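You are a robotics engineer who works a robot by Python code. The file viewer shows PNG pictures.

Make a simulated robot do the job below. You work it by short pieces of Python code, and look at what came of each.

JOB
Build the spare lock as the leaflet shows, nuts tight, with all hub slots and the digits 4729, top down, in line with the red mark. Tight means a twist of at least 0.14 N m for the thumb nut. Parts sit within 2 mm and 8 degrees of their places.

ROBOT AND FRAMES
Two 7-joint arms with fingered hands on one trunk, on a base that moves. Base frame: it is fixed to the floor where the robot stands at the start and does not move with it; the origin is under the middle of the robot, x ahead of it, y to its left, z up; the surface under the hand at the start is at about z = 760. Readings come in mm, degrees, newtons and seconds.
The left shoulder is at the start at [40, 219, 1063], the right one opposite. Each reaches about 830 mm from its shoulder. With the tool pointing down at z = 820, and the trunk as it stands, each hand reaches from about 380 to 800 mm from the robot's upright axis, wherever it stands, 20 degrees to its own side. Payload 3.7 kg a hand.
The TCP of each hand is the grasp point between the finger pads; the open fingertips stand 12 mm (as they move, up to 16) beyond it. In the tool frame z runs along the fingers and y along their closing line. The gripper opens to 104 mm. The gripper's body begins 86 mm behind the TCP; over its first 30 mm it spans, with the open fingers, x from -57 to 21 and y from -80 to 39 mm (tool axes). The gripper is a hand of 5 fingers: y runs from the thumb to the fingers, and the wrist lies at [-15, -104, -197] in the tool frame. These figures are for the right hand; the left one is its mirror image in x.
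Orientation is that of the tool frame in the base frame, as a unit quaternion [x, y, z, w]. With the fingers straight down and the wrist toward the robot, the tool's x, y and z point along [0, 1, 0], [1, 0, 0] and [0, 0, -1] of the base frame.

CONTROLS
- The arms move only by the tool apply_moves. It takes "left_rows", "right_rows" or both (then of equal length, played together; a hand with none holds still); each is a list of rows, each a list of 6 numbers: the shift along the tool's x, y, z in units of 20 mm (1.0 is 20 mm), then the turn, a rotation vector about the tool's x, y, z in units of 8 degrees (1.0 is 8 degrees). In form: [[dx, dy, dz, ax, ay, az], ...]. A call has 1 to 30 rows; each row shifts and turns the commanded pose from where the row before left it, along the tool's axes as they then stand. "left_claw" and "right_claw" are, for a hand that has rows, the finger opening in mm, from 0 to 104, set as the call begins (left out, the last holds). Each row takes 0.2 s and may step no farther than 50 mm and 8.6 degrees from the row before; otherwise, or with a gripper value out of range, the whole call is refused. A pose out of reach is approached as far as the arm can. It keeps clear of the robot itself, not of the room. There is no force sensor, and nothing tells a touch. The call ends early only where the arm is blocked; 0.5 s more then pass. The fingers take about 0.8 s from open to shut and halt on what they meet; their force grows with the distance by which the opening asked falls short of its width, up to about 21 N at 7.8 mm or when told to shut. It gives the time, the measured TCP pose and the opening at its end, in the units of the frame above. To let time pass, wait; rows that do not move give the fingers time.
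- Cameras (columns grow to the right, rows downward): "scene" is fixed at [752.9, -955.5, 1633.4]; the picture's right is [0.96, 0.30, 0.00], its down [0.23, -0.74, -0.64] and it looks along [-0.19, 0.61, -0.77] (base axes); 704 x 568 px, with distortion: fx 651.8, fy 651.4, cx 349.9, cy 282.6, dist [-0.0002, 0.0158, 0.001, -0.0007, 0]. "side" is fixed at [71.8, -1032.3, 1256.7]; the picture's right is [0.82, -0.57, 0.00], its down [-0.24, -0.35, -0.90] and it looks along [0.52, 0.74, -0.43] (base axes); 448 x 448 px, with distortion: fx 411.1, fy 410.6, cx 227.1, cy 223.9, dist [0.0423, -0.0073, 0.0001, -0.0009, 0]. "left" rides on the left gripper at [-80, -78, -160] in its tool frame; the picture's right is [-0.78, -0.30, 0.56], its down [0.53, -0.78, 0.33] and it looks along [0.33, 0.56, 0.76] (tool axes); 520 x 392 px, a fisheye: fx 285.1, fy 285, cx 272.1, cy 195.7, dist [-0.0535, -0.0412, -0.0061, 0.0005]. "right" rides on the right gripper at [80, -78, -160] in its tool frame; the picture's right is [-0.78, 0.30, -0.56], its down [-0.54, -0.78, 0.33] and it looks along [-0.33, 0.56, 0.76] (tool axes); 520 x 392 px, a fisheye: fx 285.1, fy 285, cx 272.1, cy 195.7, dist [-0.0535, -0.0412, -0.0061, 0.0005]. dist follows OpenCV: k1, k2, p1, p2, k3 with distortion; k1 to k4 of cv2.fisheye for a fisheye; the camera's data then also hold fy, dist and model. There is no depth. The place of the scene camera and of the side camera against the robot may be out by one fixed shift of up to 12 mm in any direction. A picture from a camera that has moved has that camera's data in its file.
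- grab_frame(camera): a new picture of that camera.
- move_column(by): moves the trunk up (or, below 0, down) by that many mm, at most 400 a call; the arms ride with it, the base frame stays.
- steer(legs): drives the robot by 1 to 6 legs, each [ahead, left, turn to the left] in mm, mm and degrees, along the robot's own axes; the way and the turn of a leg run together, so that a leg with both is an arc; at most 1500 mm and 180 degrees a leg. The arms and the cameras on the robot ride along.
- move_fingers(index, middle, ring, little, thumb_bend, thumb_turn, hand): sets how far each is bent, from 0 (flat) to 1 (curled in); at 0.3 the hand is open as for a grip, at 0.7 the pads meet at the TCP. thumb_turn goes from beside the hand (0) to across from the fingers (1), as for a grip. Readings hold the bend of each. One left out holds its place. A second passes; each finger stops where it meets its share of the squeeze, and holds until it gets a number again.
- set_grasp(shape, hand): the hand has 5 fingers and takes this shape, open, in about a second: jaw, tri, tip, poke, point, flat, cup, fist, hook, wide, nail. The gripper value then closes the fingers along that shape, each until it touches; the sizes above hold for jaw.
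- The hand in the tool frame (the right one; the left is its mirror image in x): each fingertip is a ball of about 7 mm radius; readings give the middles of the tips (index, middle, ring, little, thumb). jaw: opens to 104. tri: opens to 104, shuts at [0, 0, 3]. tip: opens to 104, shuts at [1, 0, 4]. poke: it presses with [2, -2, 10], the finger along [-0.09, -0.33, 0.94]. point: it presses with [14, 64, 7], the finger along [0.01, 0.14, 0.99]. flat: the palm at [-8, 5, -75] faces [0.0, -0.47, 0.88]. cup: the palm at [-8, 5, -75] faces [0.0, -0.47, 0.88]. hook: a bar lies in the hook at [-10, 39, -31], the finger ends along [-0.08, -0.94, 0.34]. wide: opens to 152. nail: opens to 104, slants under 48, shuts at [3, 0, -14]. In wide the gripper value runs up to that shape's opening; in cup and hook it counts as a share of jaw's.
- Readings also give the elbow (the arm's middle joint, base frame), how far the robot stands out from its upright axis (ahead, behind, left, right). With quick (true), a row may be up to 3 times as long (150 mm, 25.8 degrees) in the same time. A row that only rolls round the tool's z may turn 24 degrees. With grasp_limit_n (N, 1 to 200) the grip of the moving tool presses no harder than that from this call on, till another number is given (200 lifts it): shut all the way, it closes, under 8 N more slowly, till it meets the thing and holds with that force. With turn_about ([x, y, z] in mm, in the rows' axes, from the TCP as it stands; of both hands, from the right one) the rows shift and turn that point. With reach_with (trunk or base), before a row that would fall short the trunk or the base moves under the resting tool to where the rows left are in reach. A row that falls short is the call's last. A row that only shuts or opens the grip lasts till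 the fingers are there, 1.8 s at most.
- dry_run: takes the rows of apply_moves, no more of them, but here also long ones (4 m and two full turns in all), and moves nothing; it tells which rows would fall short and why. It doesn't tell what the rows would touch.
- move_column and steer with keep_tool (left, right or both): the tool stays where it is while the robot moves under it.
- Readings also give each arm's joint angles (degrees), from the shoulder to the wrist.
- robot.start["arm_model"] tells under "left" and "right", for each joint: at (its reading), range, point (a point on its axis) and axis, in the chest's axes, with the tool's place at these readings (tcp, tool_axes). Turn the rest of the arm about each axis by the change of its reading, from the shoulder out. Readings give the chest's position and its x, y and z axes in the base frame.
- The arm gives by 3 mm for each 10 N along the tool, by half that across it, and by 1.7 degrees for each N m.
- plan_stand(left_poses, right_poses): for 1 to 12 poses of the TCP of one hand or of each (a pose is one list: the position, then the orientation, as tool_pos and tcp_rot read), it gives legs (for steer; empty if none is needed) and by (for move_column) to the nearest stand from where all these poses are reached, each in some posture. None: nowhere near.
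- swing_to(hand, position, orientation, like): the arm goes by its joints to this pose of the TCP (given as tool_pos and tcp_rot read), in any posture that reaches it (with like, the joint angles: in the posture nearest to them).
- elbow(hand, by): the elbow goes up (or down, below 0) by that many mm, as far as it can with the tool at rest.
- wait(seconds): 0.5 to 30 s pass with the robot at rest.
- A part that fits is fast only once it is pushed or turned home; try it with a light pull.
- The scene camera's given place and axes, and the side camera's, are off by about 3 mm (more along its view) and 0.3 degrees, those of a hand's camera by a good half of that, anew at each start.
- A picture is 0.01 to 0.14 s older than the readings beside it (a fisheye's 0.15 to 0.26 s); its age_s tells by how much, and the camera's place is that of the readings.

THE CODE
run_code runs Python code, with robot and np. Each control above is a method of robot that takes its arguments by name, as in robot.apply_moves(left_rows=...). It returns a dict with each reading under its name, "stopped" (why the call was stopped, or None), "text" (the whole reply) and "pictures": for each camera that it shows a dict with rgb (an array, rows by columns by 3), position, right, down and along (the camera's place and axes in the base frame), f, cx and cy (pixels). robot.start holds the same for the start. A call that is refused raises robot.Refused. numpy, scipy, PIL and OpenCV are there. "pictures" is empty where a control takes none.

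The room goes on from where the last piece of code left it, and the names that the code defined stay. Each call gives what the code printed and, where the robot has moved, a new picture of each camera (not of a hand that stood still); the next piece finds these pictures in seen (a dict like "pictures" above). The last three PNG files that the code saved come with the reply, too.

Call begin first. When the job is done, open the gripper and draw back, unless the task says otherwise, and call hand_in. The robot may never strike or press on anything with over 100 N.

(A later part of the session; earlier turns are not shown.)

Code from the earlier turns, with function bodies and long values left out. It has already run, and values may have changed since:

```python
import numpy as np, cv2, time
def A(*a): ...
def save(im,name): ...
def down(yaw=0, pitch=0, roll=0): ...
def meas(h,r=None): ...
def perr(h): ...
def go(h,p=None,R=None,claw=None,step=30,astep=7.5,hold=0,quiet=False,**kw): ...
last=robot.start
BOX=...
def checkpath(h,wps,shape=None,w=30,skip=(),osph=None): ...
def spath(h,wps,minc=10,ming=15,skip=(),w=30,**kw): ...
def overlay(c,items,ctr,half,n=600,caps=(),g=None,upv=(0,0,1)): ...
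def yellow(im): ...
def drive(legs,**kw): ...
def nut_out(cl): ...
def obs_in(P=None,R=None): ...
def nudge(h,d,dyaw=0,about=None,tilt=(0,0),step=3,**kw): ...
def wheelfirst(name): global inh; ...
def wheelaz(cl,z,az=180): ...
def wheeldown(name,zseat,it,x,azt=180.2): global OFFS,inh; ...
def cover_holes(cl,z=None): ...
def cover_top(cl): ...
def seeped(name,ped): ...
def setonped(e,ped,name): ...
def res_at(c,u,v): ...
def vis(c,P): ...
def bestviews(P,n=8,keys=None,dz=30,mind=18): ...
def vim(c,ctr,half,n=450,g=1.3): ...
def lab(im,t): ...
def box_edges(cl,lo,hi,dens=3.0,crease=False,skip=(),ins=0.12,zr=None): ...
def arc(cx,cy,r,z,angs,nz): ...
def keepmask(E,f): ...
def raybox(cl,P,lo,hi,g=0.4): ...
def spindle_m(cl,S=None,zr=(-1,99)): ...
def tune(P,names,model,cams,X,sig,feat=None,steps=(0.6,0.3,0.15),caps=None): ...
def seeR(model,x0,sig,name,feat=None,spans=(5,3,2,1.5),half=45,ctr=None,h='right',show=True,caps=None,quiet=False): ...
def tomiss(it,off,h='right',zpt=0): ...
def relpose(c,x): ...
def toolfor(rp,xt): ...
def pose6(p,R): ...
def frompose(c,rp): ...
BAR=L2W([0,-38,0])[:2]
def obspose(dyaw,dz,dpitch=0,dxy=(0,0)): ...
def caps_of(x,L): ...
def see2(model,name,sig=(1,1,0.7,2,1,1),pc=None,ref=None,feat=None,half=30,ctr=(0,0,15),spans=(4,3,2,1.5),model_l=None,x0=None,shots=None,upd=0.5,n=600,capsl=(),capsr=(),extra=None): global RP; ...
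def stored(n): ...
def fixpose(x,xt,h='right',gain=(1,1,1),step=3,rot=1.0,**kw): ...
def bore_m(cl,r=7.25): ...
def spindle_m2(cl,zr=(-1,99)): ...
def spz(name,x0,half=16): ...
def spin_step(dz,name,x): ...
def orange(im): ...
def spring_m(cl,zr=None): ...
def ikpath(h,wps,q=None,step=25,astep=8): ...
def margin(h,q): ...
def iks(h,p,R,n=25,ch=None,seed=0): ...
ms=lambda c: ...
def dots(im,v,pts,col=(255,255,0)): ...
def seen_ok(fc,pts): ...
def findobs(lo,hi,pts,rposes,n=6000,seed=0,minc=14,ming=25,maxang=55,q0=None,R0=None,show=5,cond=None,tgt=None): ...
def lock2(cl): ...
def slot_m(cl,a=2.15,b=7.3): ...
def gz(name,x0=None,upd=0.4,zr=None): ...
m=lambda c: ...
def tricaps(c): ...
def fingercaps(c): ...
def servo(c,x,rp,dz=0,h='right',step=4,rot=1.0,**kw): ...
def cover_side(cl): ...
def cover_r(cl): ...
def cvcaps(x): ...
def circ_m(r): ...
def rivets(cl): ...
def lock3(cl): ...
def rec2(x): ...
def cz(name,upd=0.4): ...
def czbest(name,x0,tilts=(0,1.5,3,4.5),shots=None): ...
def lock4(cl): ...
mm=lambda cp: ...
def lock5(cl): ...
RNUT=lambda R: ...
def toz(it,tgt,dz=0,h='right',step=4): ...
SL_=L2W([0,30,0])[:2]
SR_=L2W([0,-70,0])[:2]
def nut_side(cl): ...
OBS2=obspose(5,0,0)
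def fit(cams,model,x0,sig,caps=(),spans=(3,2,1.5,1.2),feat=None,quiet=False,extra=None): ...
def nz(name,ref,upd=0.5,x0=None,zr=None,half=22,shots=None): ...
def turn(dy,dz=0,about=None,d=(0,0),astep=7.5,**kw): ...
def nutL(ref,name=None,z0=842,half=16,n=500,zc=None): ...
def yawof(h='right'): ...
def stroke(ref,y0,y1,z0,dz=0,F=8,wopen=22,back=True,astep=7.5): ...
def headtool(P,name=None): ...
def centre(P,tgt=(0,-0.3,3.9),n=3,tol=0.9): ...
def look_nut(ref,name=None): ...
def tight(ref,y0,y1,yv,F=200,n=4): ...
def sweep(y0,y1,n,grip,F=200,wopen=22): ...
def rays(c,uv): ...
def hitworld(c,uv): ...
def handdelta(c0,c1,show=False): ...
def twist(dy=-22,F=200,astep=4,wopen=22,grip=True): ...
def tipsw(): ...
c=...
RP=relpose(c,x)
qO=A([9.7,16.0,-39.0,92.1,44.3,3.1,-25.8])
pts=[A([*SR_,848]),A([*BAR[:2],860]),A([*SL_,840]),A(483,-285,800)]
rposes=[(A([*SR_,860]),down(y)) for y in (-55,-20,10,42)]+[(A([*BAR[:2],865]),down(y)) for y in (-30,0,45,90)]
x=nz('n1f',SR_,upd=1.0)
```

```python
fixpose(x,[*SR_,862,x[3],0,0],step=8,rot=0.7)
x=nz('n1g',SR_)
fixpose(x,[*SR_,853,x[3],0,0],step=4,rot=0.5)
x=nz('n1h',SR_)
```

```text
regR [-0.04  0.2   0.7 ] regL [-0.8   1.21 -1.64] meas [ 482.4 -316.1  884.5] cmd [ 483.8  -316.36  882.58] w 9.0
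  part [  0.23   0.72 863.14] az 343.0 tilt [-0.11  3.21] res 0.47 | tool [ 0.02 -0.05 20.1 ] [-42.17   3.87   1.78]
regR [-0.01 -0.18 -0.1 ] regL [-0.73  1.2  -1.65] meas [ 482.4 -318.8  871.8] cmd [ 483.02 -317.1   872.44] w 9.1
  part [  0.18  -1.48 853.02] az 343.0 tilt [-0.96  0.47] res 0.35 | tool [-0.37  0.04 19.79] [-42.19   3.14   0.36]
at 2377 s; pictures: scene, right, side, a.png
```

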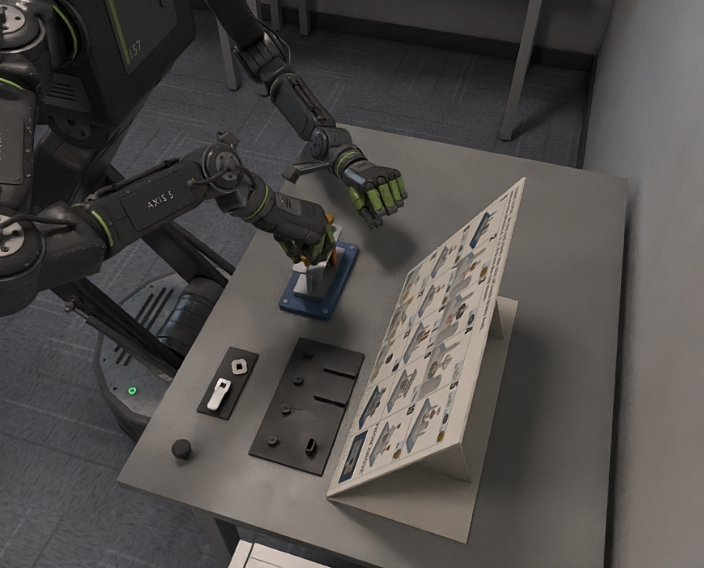

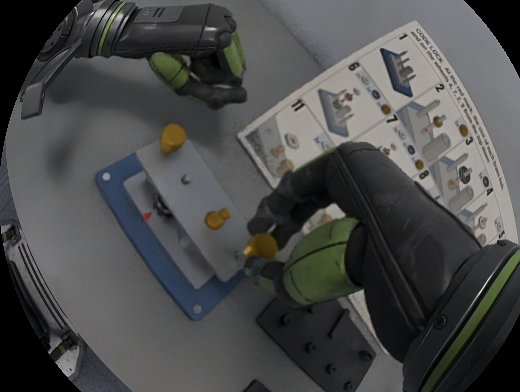

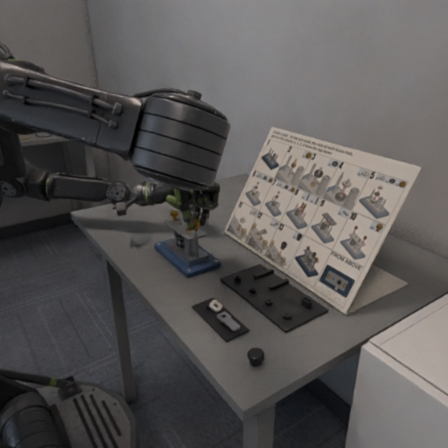

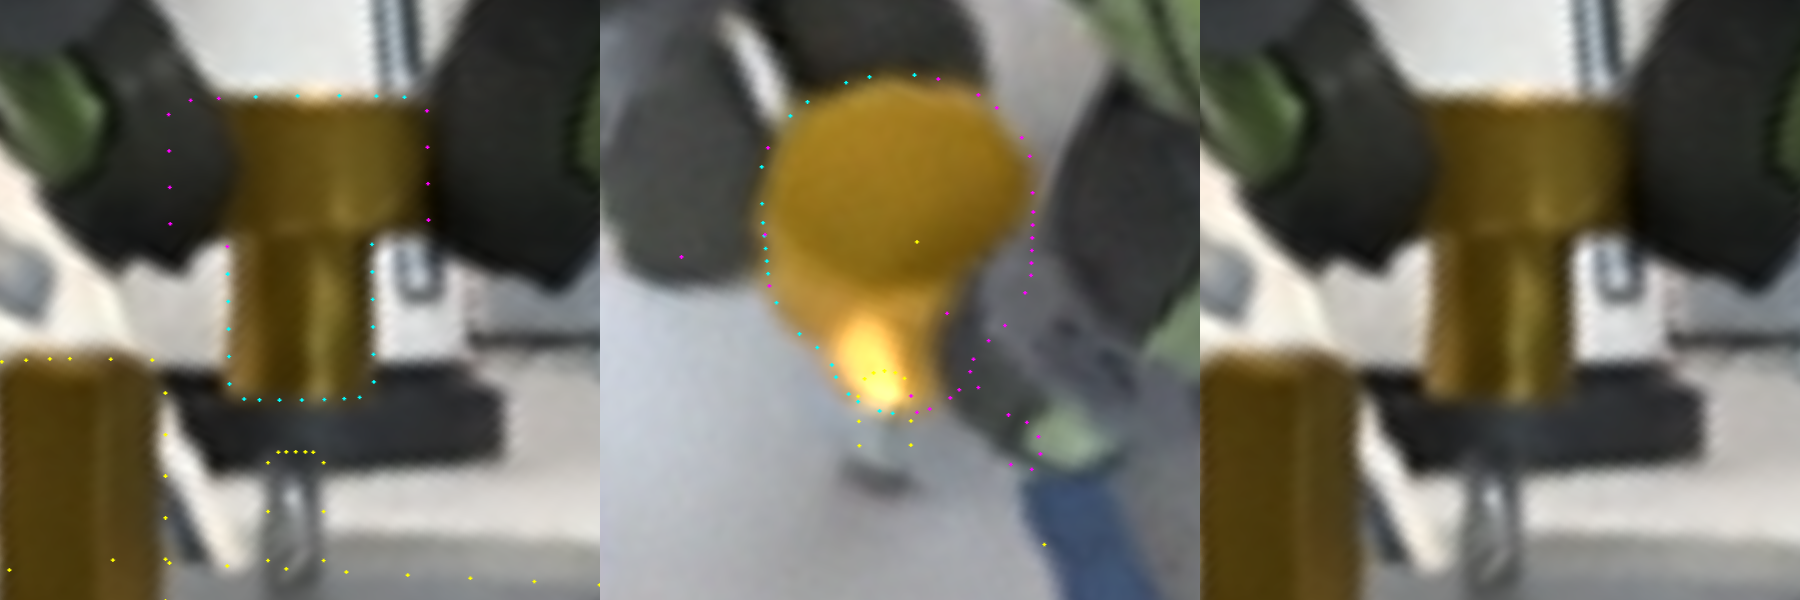

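```python
for i in range(4):
    d=np.r_[A(SR_)-x[:2],851-x[2]]
    if np.linalg.norm(d[:2])<0.5 and i>0: break
    nudge('right',d*A(0.8,0.8,1)); x=nz('n1i',SR_,upd=0.3)
```

```text
regR [ 0.21  0.3  -0.  ] regL [-0.72  1.17 -1.66] meas [ 482.2 -316.   870.6] cmd [ 482.88 -315.91  870.42] w 9.1
  part [  0.24   0.15 851.19] az 342.8 tilt [-0.68 -0.45] res 0.37 | tool [-0.15  0.08 19.26] [-42.28   2.17   0.28]
at 2379 s; pictures: scene, side, a.png
```

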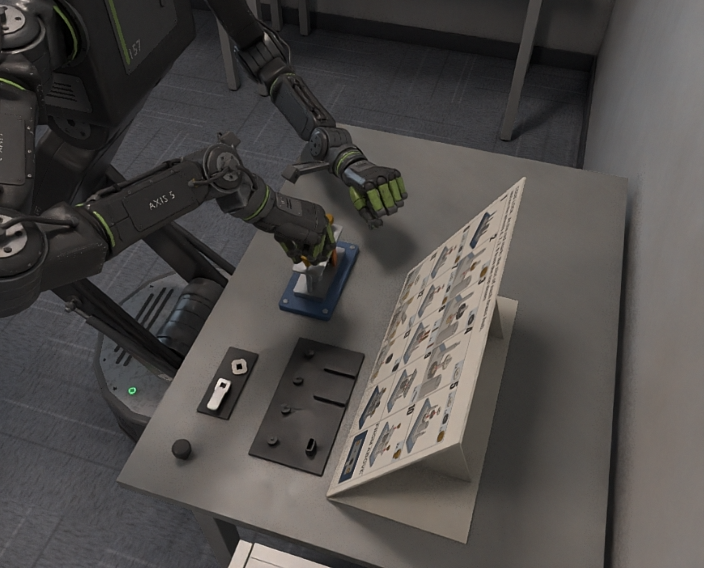

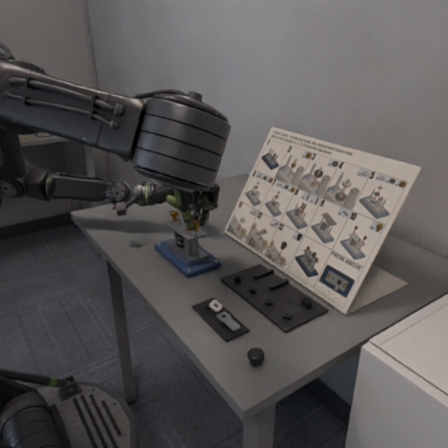

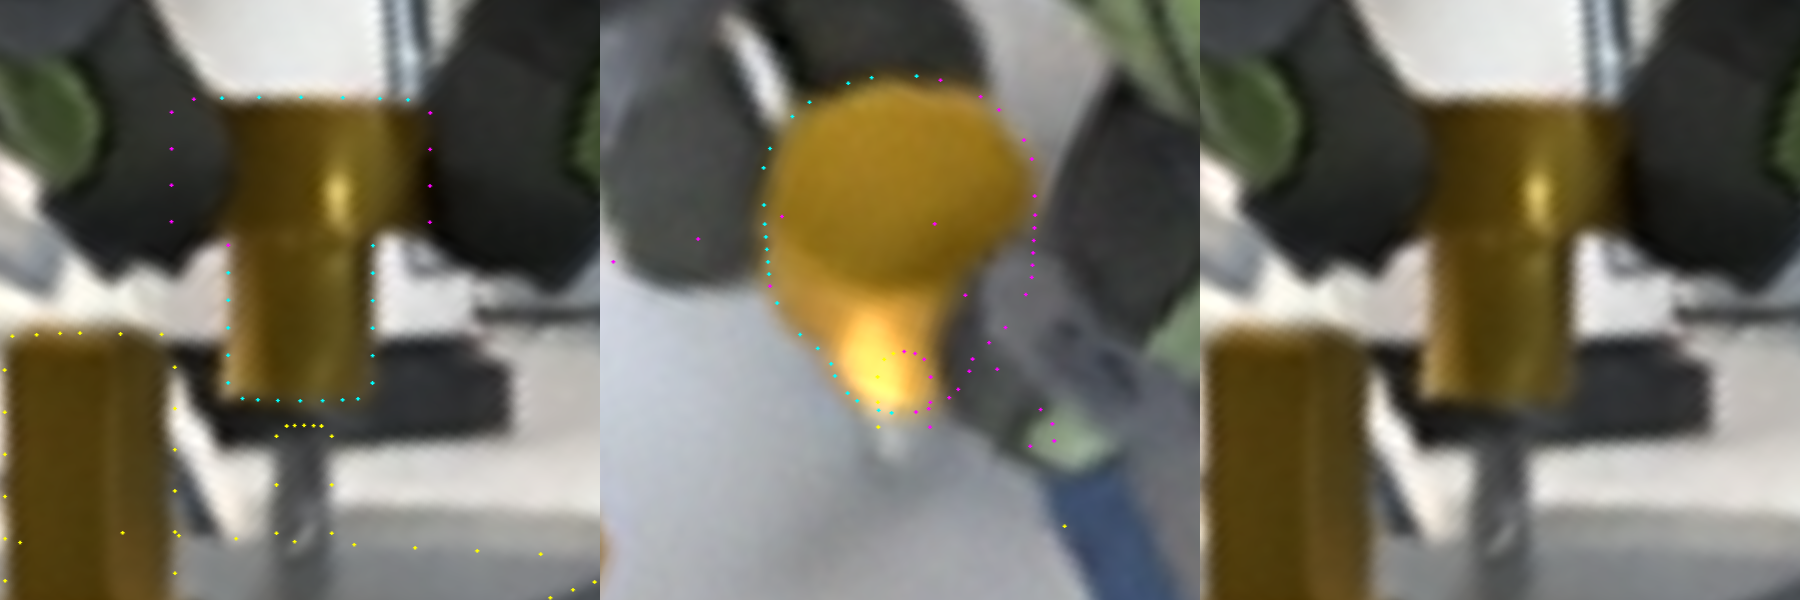

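```python
nudge('right',(0,0,-3.5),step=1.5); x=nz('n1j',SR_,upd=0); ia=see2.ims
if x[2]<848.8:
    nudge('right',(0,0,-3),step=1.5); x=nz('n1k',SR_,upd=0)
save(np.hstack([ia[0],see2.ims[0],see2.ims[1]]),'a.png')
```

```text
regR [0.23 0.18 0.13] regL [-0.73  1.18 -1.65] meas [ 482.6 -317.4  868.2] cmd [ 482.88 -315.91  866.92] w 9.1
  part [  0.53   0.12 848.55] az 342.8 tilt [ 0.33 -0.2 ] res 0.35 | tool [-0.07  0.36 19.65] [-42.28   2.04   1.31]
regR [ 0.02 -0.38  0.02] regL [-0.76  1.17 -1.65] meas [ 481.8 -317.2  864.5] cmd [ 482.88 -315.91  863.92] w 9.8
  part [  0.1    0.58 845.53] az 342.8 tilt [0.28 0.98] res 0.46 | tool [ 0.06  0.06 19.76] [-42.31   2.97   1.74]
at 2383 s; pictures: scene, right, side, a.png
```

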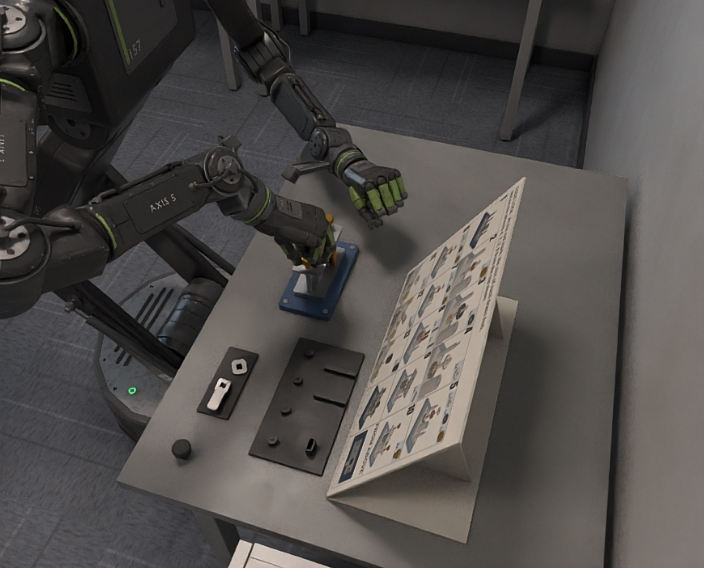

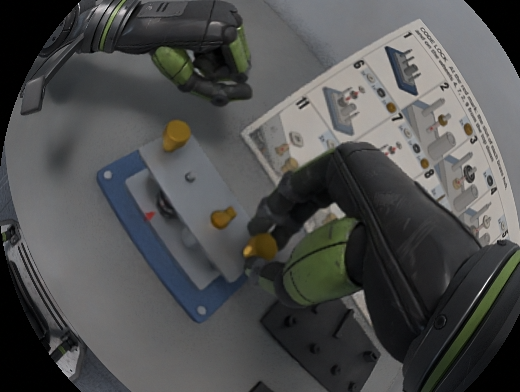

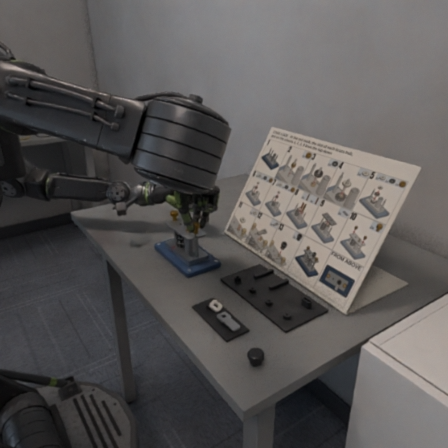

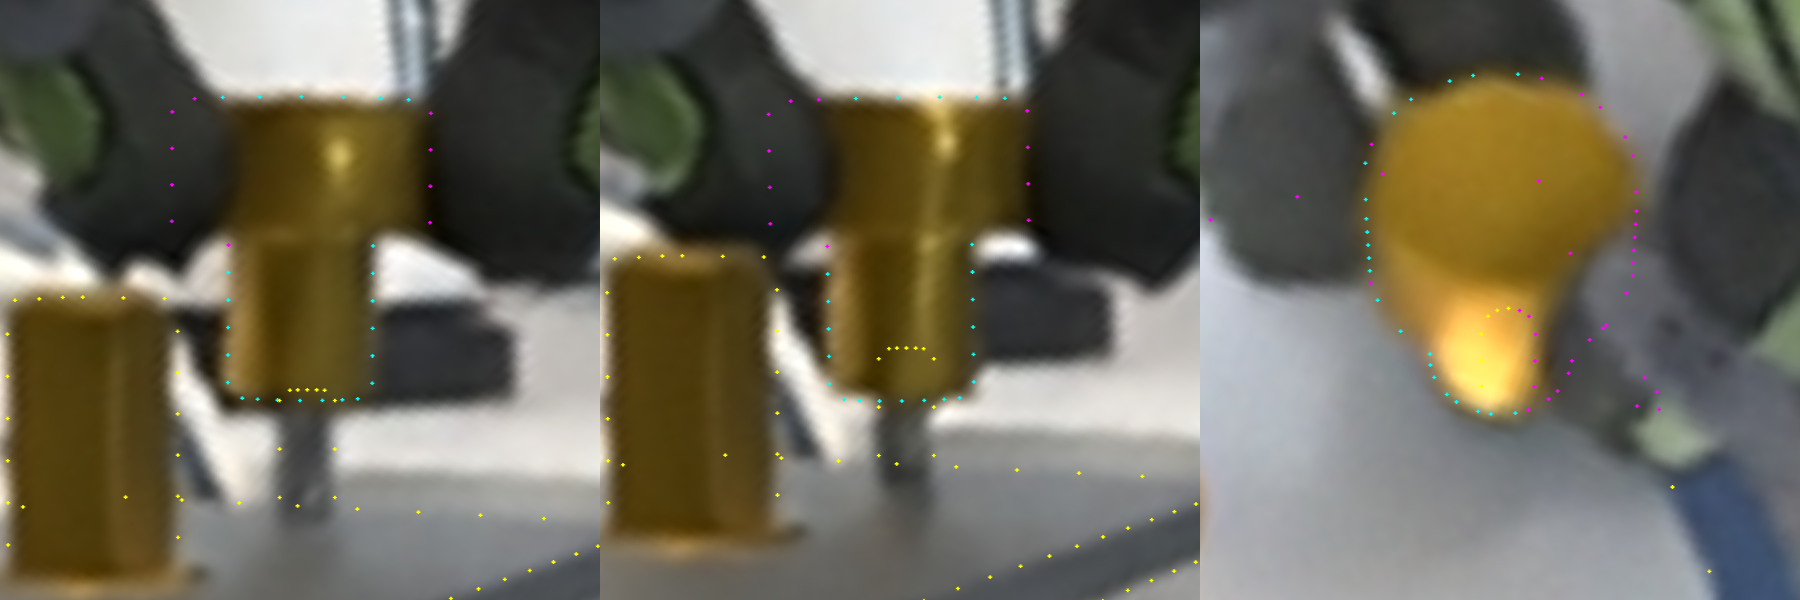

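```python
nudge('right',(0,0,-3),step=1.5); x=nz('n1l',SR_,upd=0); ia=see2.ims
nudge('right',(0,0,-2),step=1.5); x=nz('n1m',SR_,upd=0); ib=see2.ims
print(checkpath('right',[(None,down(-50))],skip=('lock',),w=22))
save(np.hstack([ia[0],ib[0],ib[1]]),'a.png')
```

```text
regR [-0.01 -0.37  0.22] regL [-0.74  1.17 -1.58] meas [ 482.9 -317.5  861.6] cmd [ 482.88 -315.91  860.92] w 9.8
  part [  0.18   0.31 842.33] az 342.8 tilt [0.73 1.87] res 0.41 | tool [ 0.22 -0.16 19.82] [-42.35   3.64   2.53]
regR [-0.87  1.09  0.01] regL [-0.7   1.14 -1.63] meas [ 481.4 -315.9  860.9] cmd [ 482.88 -315.91  858.92] w 10.0
  part [  0.26   0.32 842.32] az 343.0 tilt [0.83 1.6 ] res 0.45 | tool [ 0.21 -0.05 19.19] [-42.28   3.53   2.47]
clear 71 blue, gap 94; every row is in reach
at 2387 s; pictures: scene, right, side, a.png
```

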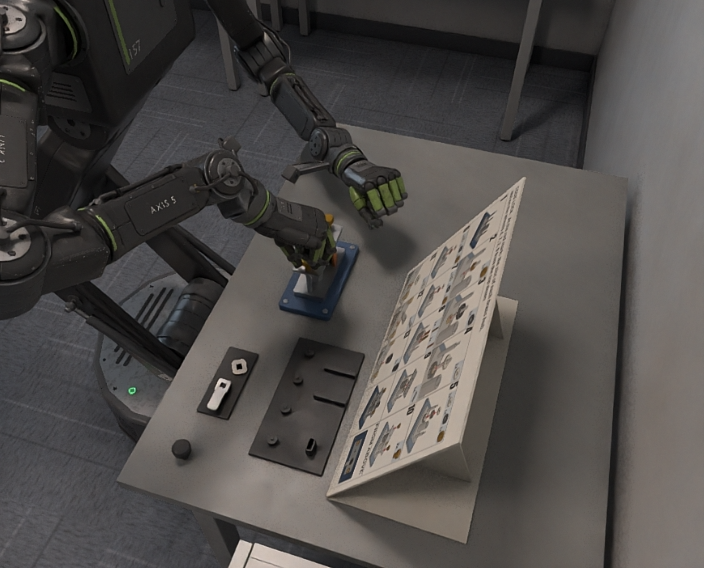

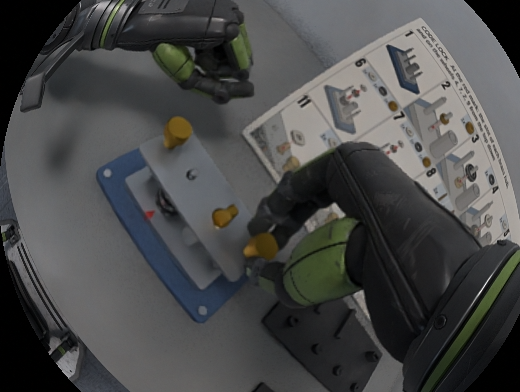

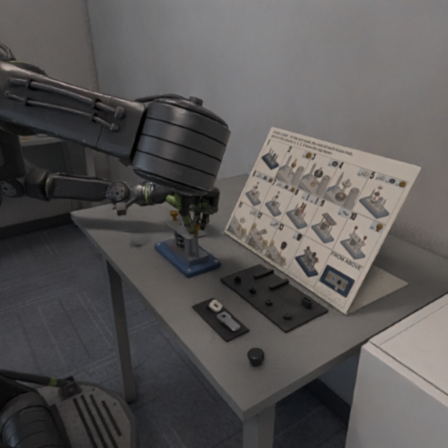

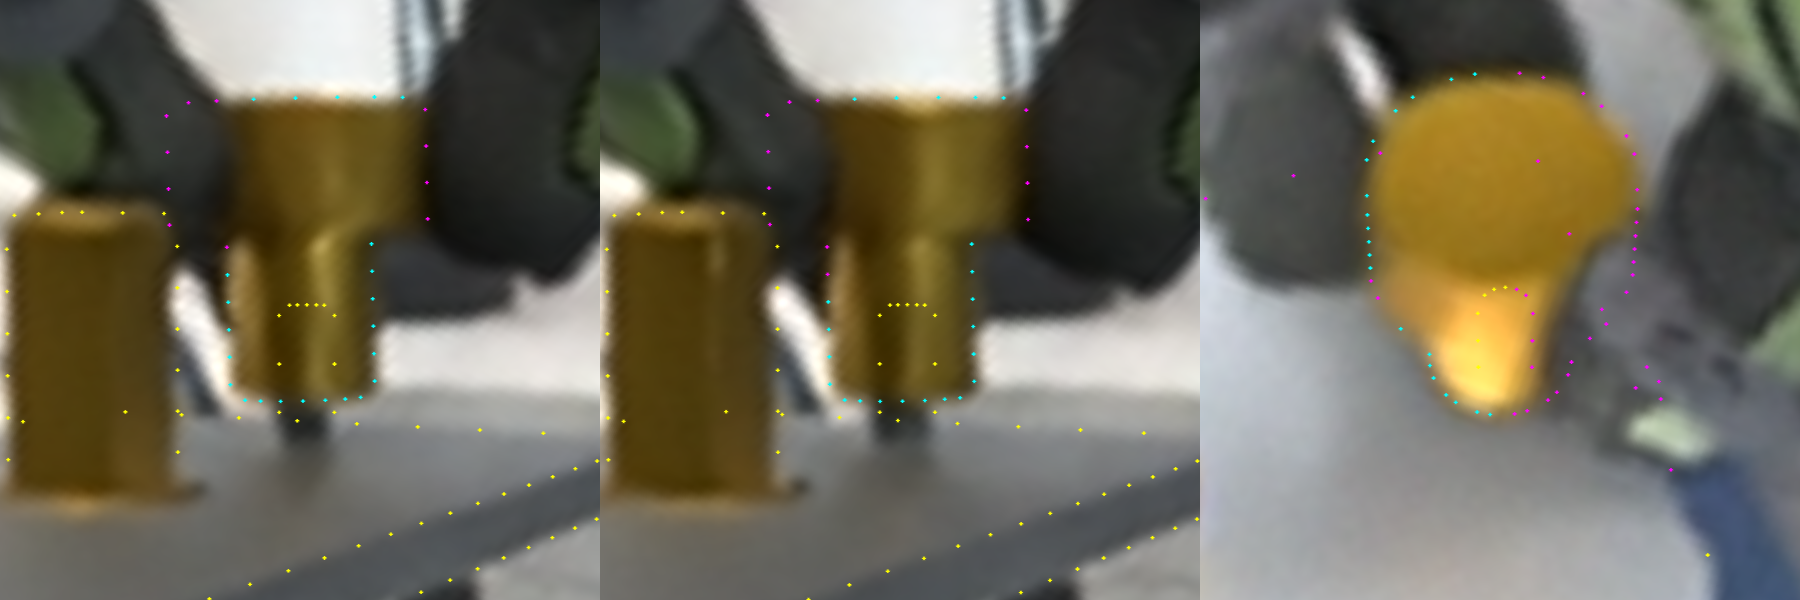

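```python
AB=A(0,-0.3,3.9)
turn(-45-yawof(),about=RP[0])
x=nz('n1n',SR_,upd=0,half=32); ia=see2.ims
go('right',claw=21,hold=3,quiet=True)
x=nz('n1o',SR_,upd=0,half=32,x0=A([*SR_,842.2,0,0,0]))
c=see2.c[0]; print('spindle in tool',c['tool'][1].T@(A([*BAR[:2],856.7])-c['tool'][0]),A(last['right_fingertips'])[[0,1,4]].ravel())
save(np.hstack([ia[0],see2.ims[0],see2.ims[1]]),'a.png')
```

```text
regR [-0.28  1.05 -0.15] regL [ 0.1   1.24 -1.1 ] meas [ 482.7 -315.5  860.1] cmd [ 483.67 -314.89  858.92] w 9.9
  part [  0.3    0.25 842.16] az 272.7 tilt [0.95 1.98] res 0.46 | tool [ 0.12 -0.98 18.41] [-42.4    5.39   0.54]
regR [-1.2   0.77  0.  ] regL [-0.03  1.25 -1.07] meas [ 482.4 -316.8  858.3] cmd [ 483.67 -314.89  858.92] w 19.1
  part [  0.66  -0.4  842.31] az 0.0 tilt [-1.88 -1.05] res 0.50 | tool [ 0.19 -0.88 16.44] [44.8   1.21  0.75]
spindle in tool [ 22.55 -23.09   0.22] [  7.9  17.4   3.7  -9.8  18.6   3.8  -0.9 -18.8   3.4]
at 2393 s; pictures: scene, right, side, a.png
```

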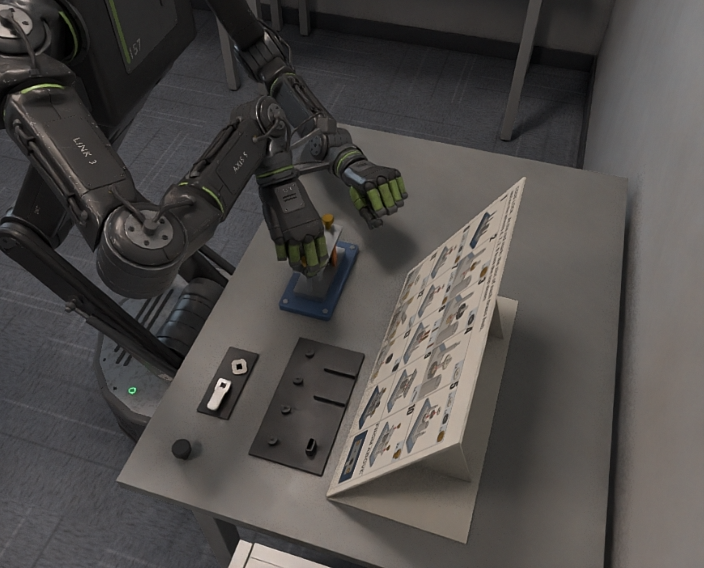

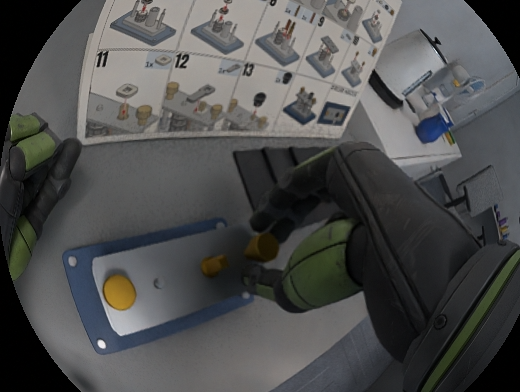

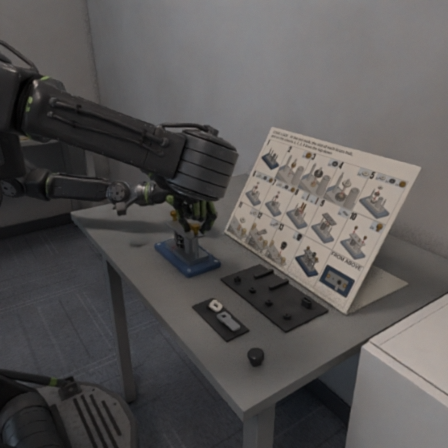

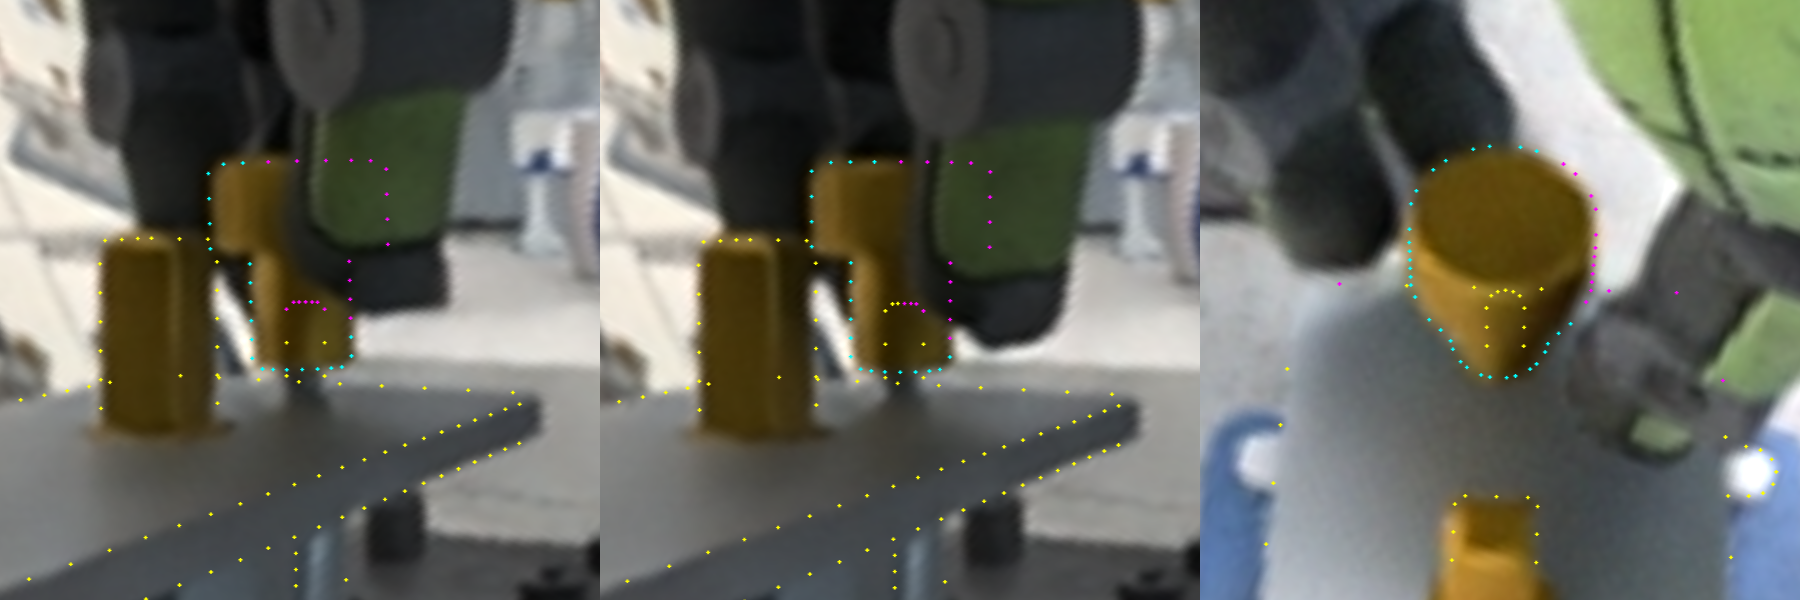

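```python
nudge('right',(0,0,3.2))
turn(28-yawof(),about=AB)
centre((*SR_,842.2+16.0),n=3)
x=nz('n1p',SR_,upd=0,half=32,x0=A([*SR_,842.2,0,0,0]))
c=see2.c[0]; print('spindle in tool',c['tool'][1].T@(A([*BAR[:2],856.7])-c['tool'][0]),A(last['right_fingertips'])[[0,1,4]].ravel())
save(np.hstack([see2.ims[0],overlay(c,[],A(483,-303,857),35,600)]),'a.png')
```

```text
head in tool [-0.34 -1.1   4.22] move [-0.53 -0.67 -0.35] meas [ 484.1 -316.1  863.7]
head in tool [-0.26 -0.1   3.5 ] move [ 0.28 -0.14  0.41] meas [ 482.4 -317.8  861.8]
regR [-0.36 -0.53  0.62] regL [-1.46  0.87 -0.93] meas [ 482.4 -317.7  861.8] cmd [ 483.08 -315.42  861.78] w 19.1
  part [  0.31   0.2  842.19] az 0.0 tilt [ 1.72 -1.  ] res 0.45 | tool [ 0.1  -0.54 19.9 ] [-28.1    0.96   2.64]
spindle in tool [27.78 15.06  5.32] [  7.9  17.4   3.7  -9.8  18.6   3.8  -0.9 -18.8   3.4]
at 2401 s; pictures: scene, right, side, a.png
```

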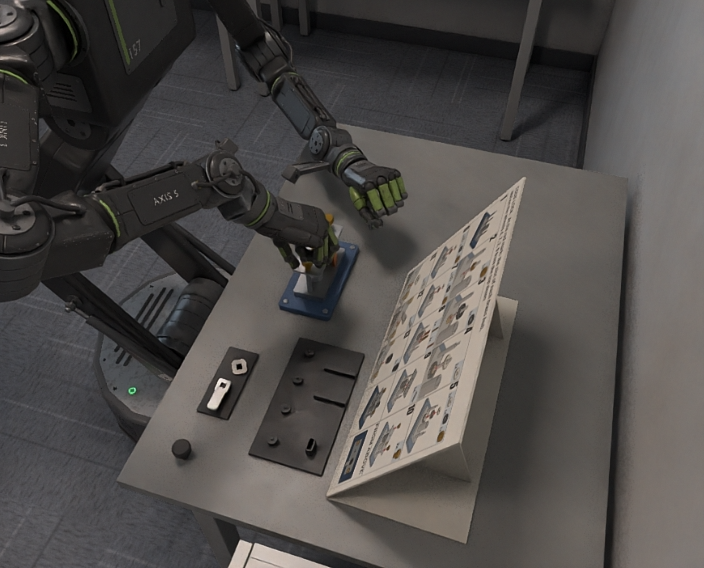

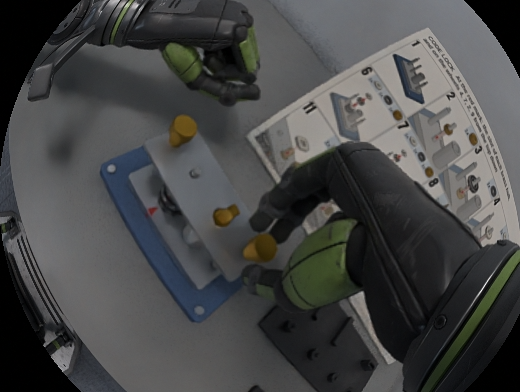

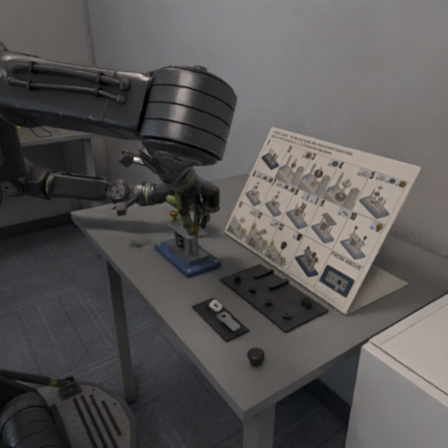

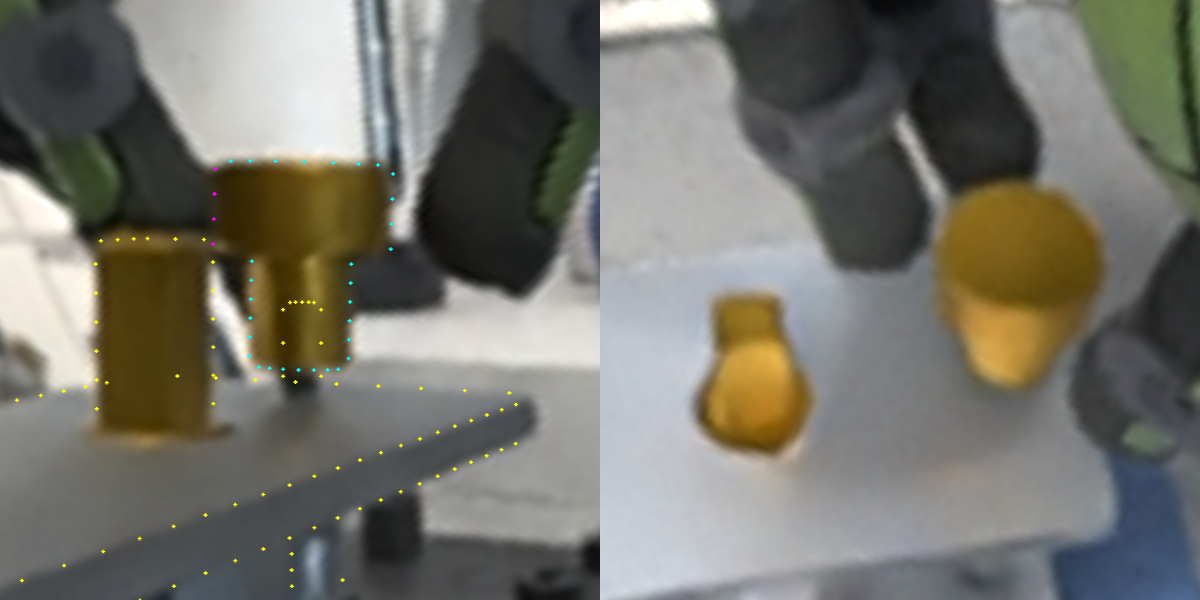

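```python
def strokes(ref,n,y0,y1,z,F=8,wopen=21,zh=16.3,every=2,hook=None):
    ims=[]
    for k in range(n):
        go('right',claw=0,hold=1,quiet=True,grasp_limit_n=F); w0=last['right_width']
        turn(y1-yawof(),about=AB); t=A(last['right_fingertips'])[4]; e=perr('right')[0]
        go('right',claw=wopen,hold=3,quiet=True); turn(y0-yawof(),about=AB)
        s='w %.1f thumb x %.1f err %s'%(w0,t[0],e)
        if k%every==every-1:
            z=nutL(ref,z0=z)[2]; ims.append(nutL.im[:,100:450])
            it,R=headtool((*ref,z+zh)); d=R@(it-AB)
            if np.linalg.norm(d)>1.2: nudge('right',0.8*d)
            s+=' z %.2f head %s'%(z,it)
        print(s)
    if ims: save(np.hstack(ims[-5:]),'a.png')
    return z
z=strokes(SR_,8,28,-50,842.2)
```

```text
w 11.3 thumb x 0.8 err [-1.54  0.27  1.62]
w 14.1 thumb x -0.9 err [-0.64 -1.63  1.12] z 841.92 head [ 0.11 -0.78  3.89]
w 14.9 thumb x -0.3 err [-1.84  0.37  0.12]
w 12.9 thumb x -0.3 err [-0.04 -0.13 -0.08] z 841.54 head [-0.78 -0.19  4.74]
w 10.8 thumb x 0.7 err [-0.84  0.97  1.72]
w 11.8 thumb x -1.3 err [ 0.06  1.17 -0.38] z 841.43 head [-1.06 -0.5   4.43]
w 10.0 thumb x -0.6 err [-0.52  0.19 -0.16]
w 12.6 thumb x -1.2 err [-1.62  0.59  1.44] z 841.09 head [-0.75  0.65  4.05]
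at 2480 s; pictures: scene, side, a.png
```

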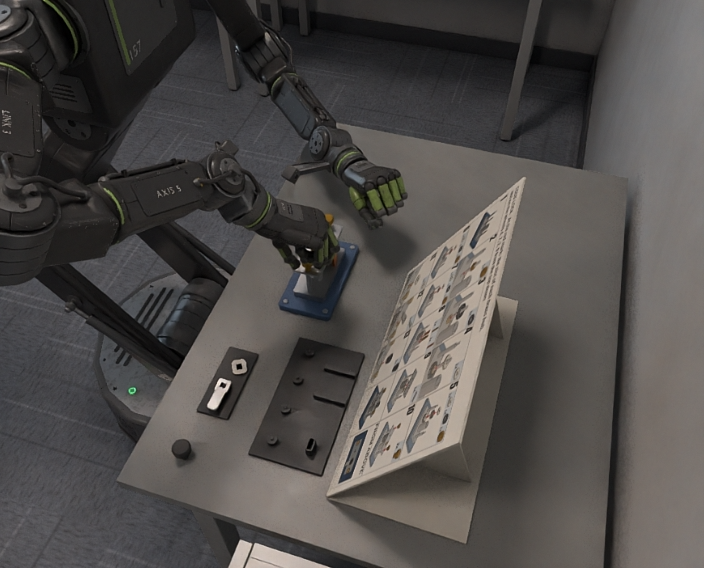

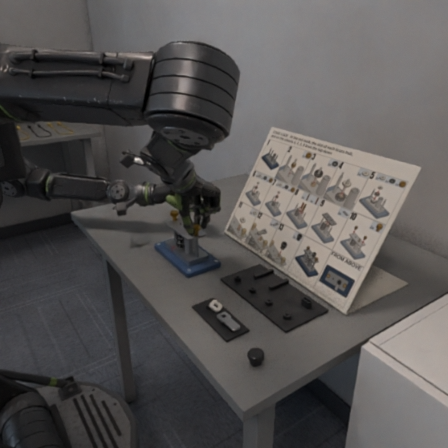

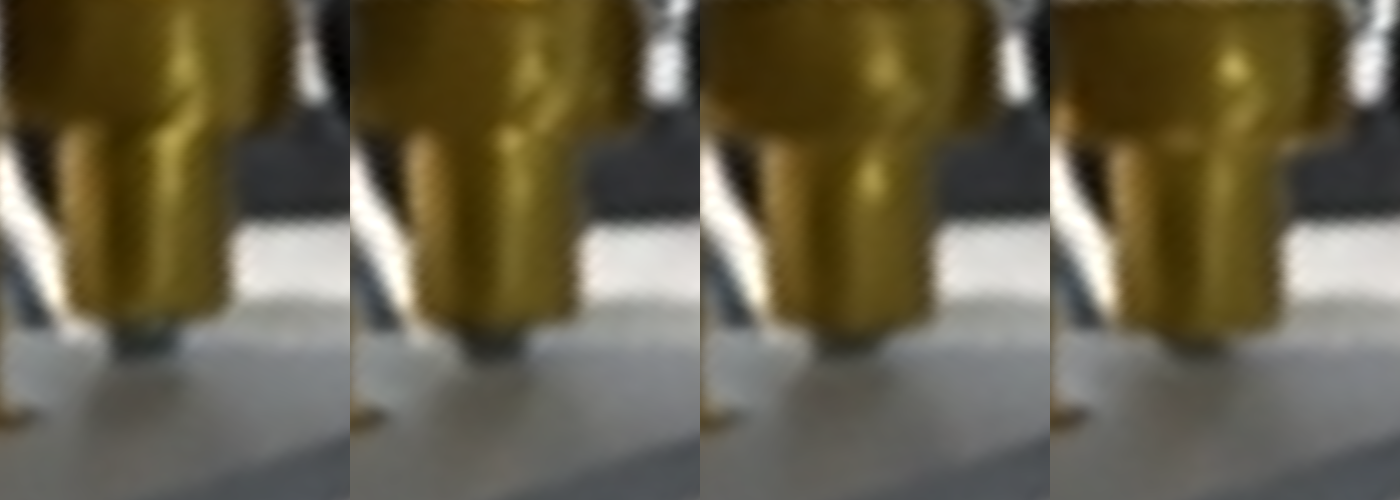

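```python
z=strokes(SR_,12,28,-50,z)
```

```text
w 10.6 thumb x -1.1 err [-2.38 -0.34  0.31]
w 11.1 thumb x -0.7 err [-2.08 -0.64  0.31] z 840.78 head [ 1.21 -0.82  4.97]
w 10.4 thumb x 0.1 err [-1.4  -1.59  0.31]
w 12.4 thumb x -1.0 err [-0.9   0.81 -0.49] z 840.44 head [-0.59  0.11  3.7 ]
w 11.9 thumb x -0.1 err [-1.6   1.01  0.11]
w 8.6 thumb x -0.9 err [-1.7  -0.29 -0.19] z 840.19 head [ 0.15 -1.12  5.09]
w 8.4 thumb x -1.0 err [-0.52  0.81  0.59]
w 11.8 thumb x -0.3 err [-2.52  0.51 -0.91] z 839.66 head [0.32 0.45 4.25]
w 12.8 thumb x -0.8 err [ 0.08 -0.79  0.29]
w 12.3 thumb x 0.2 err [-0.72 -1.29  0.09] z 839.49 head [ 0.08 -0.53  4.67]
w 11.4 thumb x -1.9 err [ 0.18 -0.09  0.49]
w 10.2 thumb x -2.8 err [-0.62 -0.59  1.79] z 839.42 head [-0.48  0.5   3.84]
at 2599 s; pictures: scene, side, a.png
```

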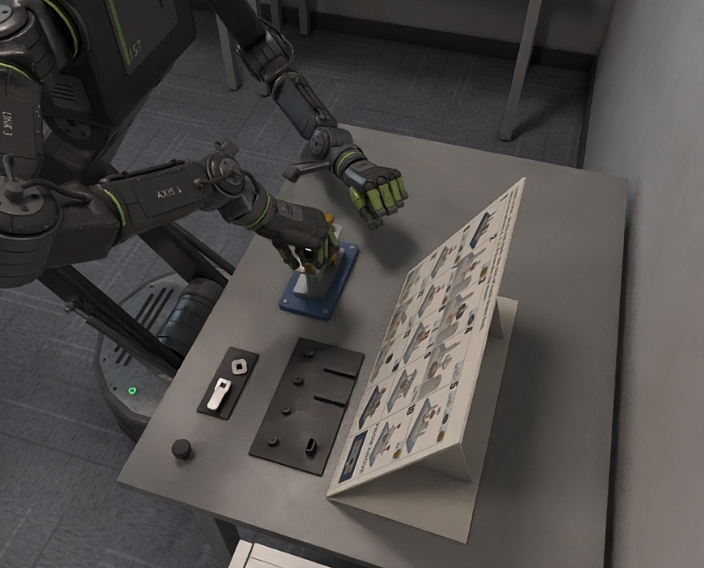

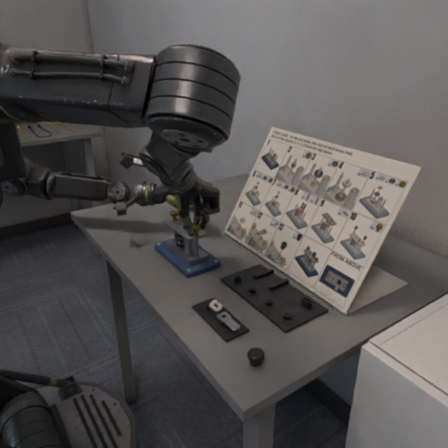

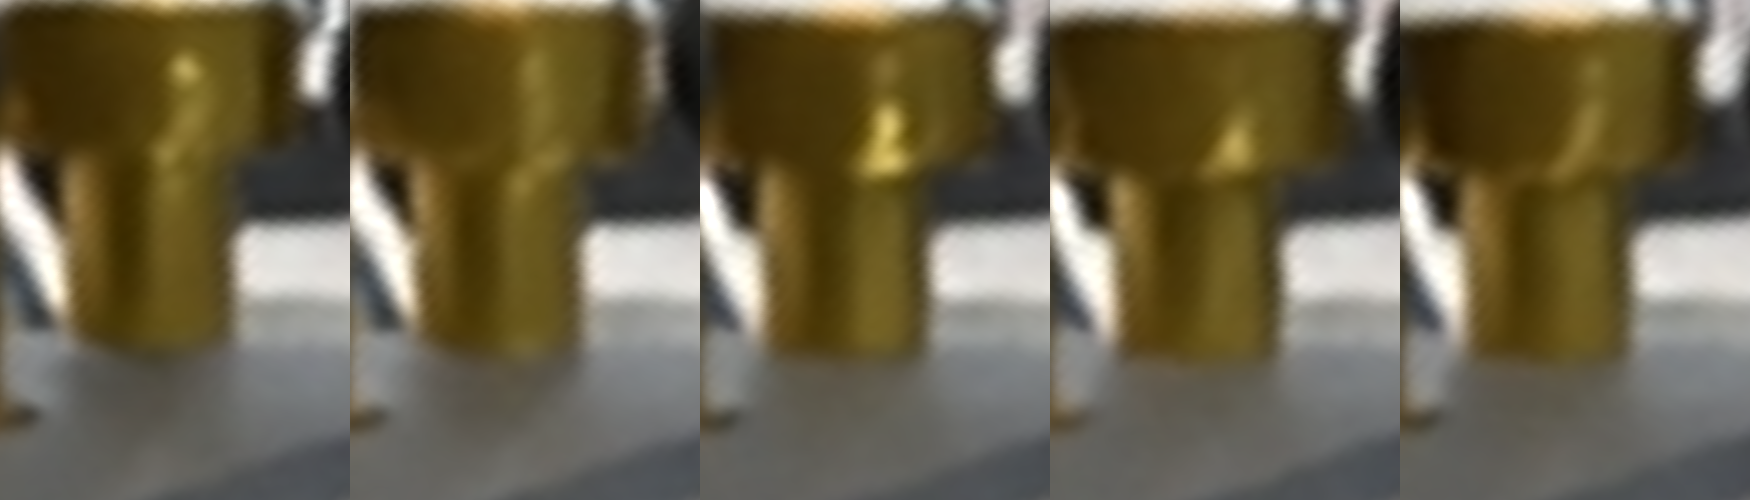

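```python
def tighten(ref,zh,y0,dy,n,wopen=21,F=200):
    ims=[]
    for k in range(n):
        turn(y0-yawof(),about=AB)
        for j in range(2):
            it,R=headtool((*ref,zh)); d=R@(it-AB)
            if np.linalg.norm(d)<1.0: break
            nudge('right',0.85*d)
        go('right',claw=0,hold=2,quiet=True,grasp_limit_n=F); s='head %s w %.1f'%(it,last['right_width'])
        for j in range(2):
            turn(dy/2,about=AB,astep=5); t=A(last['right_fingertips'])[[0,1,4]]; s+=' | x %s e %.2f'%(t[:,0],perr('right')[1][2])
        go('right',claw=wopen,hold=3,quiet=True); turn(y0-yawof(),about=AB)
        im,z=look_nut(ref); ims.append(im[:,50:450]); print(s,'z %.2f'%z)
    save(np.hstack(ims[-4:]),'a.png')
tighten(SR_,856.0,22,-50,4)
```

```text
head [-0.89  0.05  3.71] w 11.4 | x [  8.6 -10.6  -3.3] e 0.18 | x [ 9.1 -9.5 -3.1] e 0.44 z 839.33
head [-0.11 -1.01  4.08] w 11.4 | x [ 8.6 -9.1 -4.3] e 0.66 | x [10.4 -8.  -3.5] e 0.43 z 839.41
head [ 0.16 -0.66  4.14] w 9.3 | x [ 9.5 -8.5 -5.5] e 0.18 | x [ 9.5 -9.8 -5.6] e 0.86 z 839.34
head [-0.05 -0.58  3.39] w 9.6 | x [10.5 -6.8 -2.9] e 0.26 | x [ 10.5 -10.6  -5.5] e 0.59 z 839.36
at 2641 s; pictures: scene, right, side, a.png
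```

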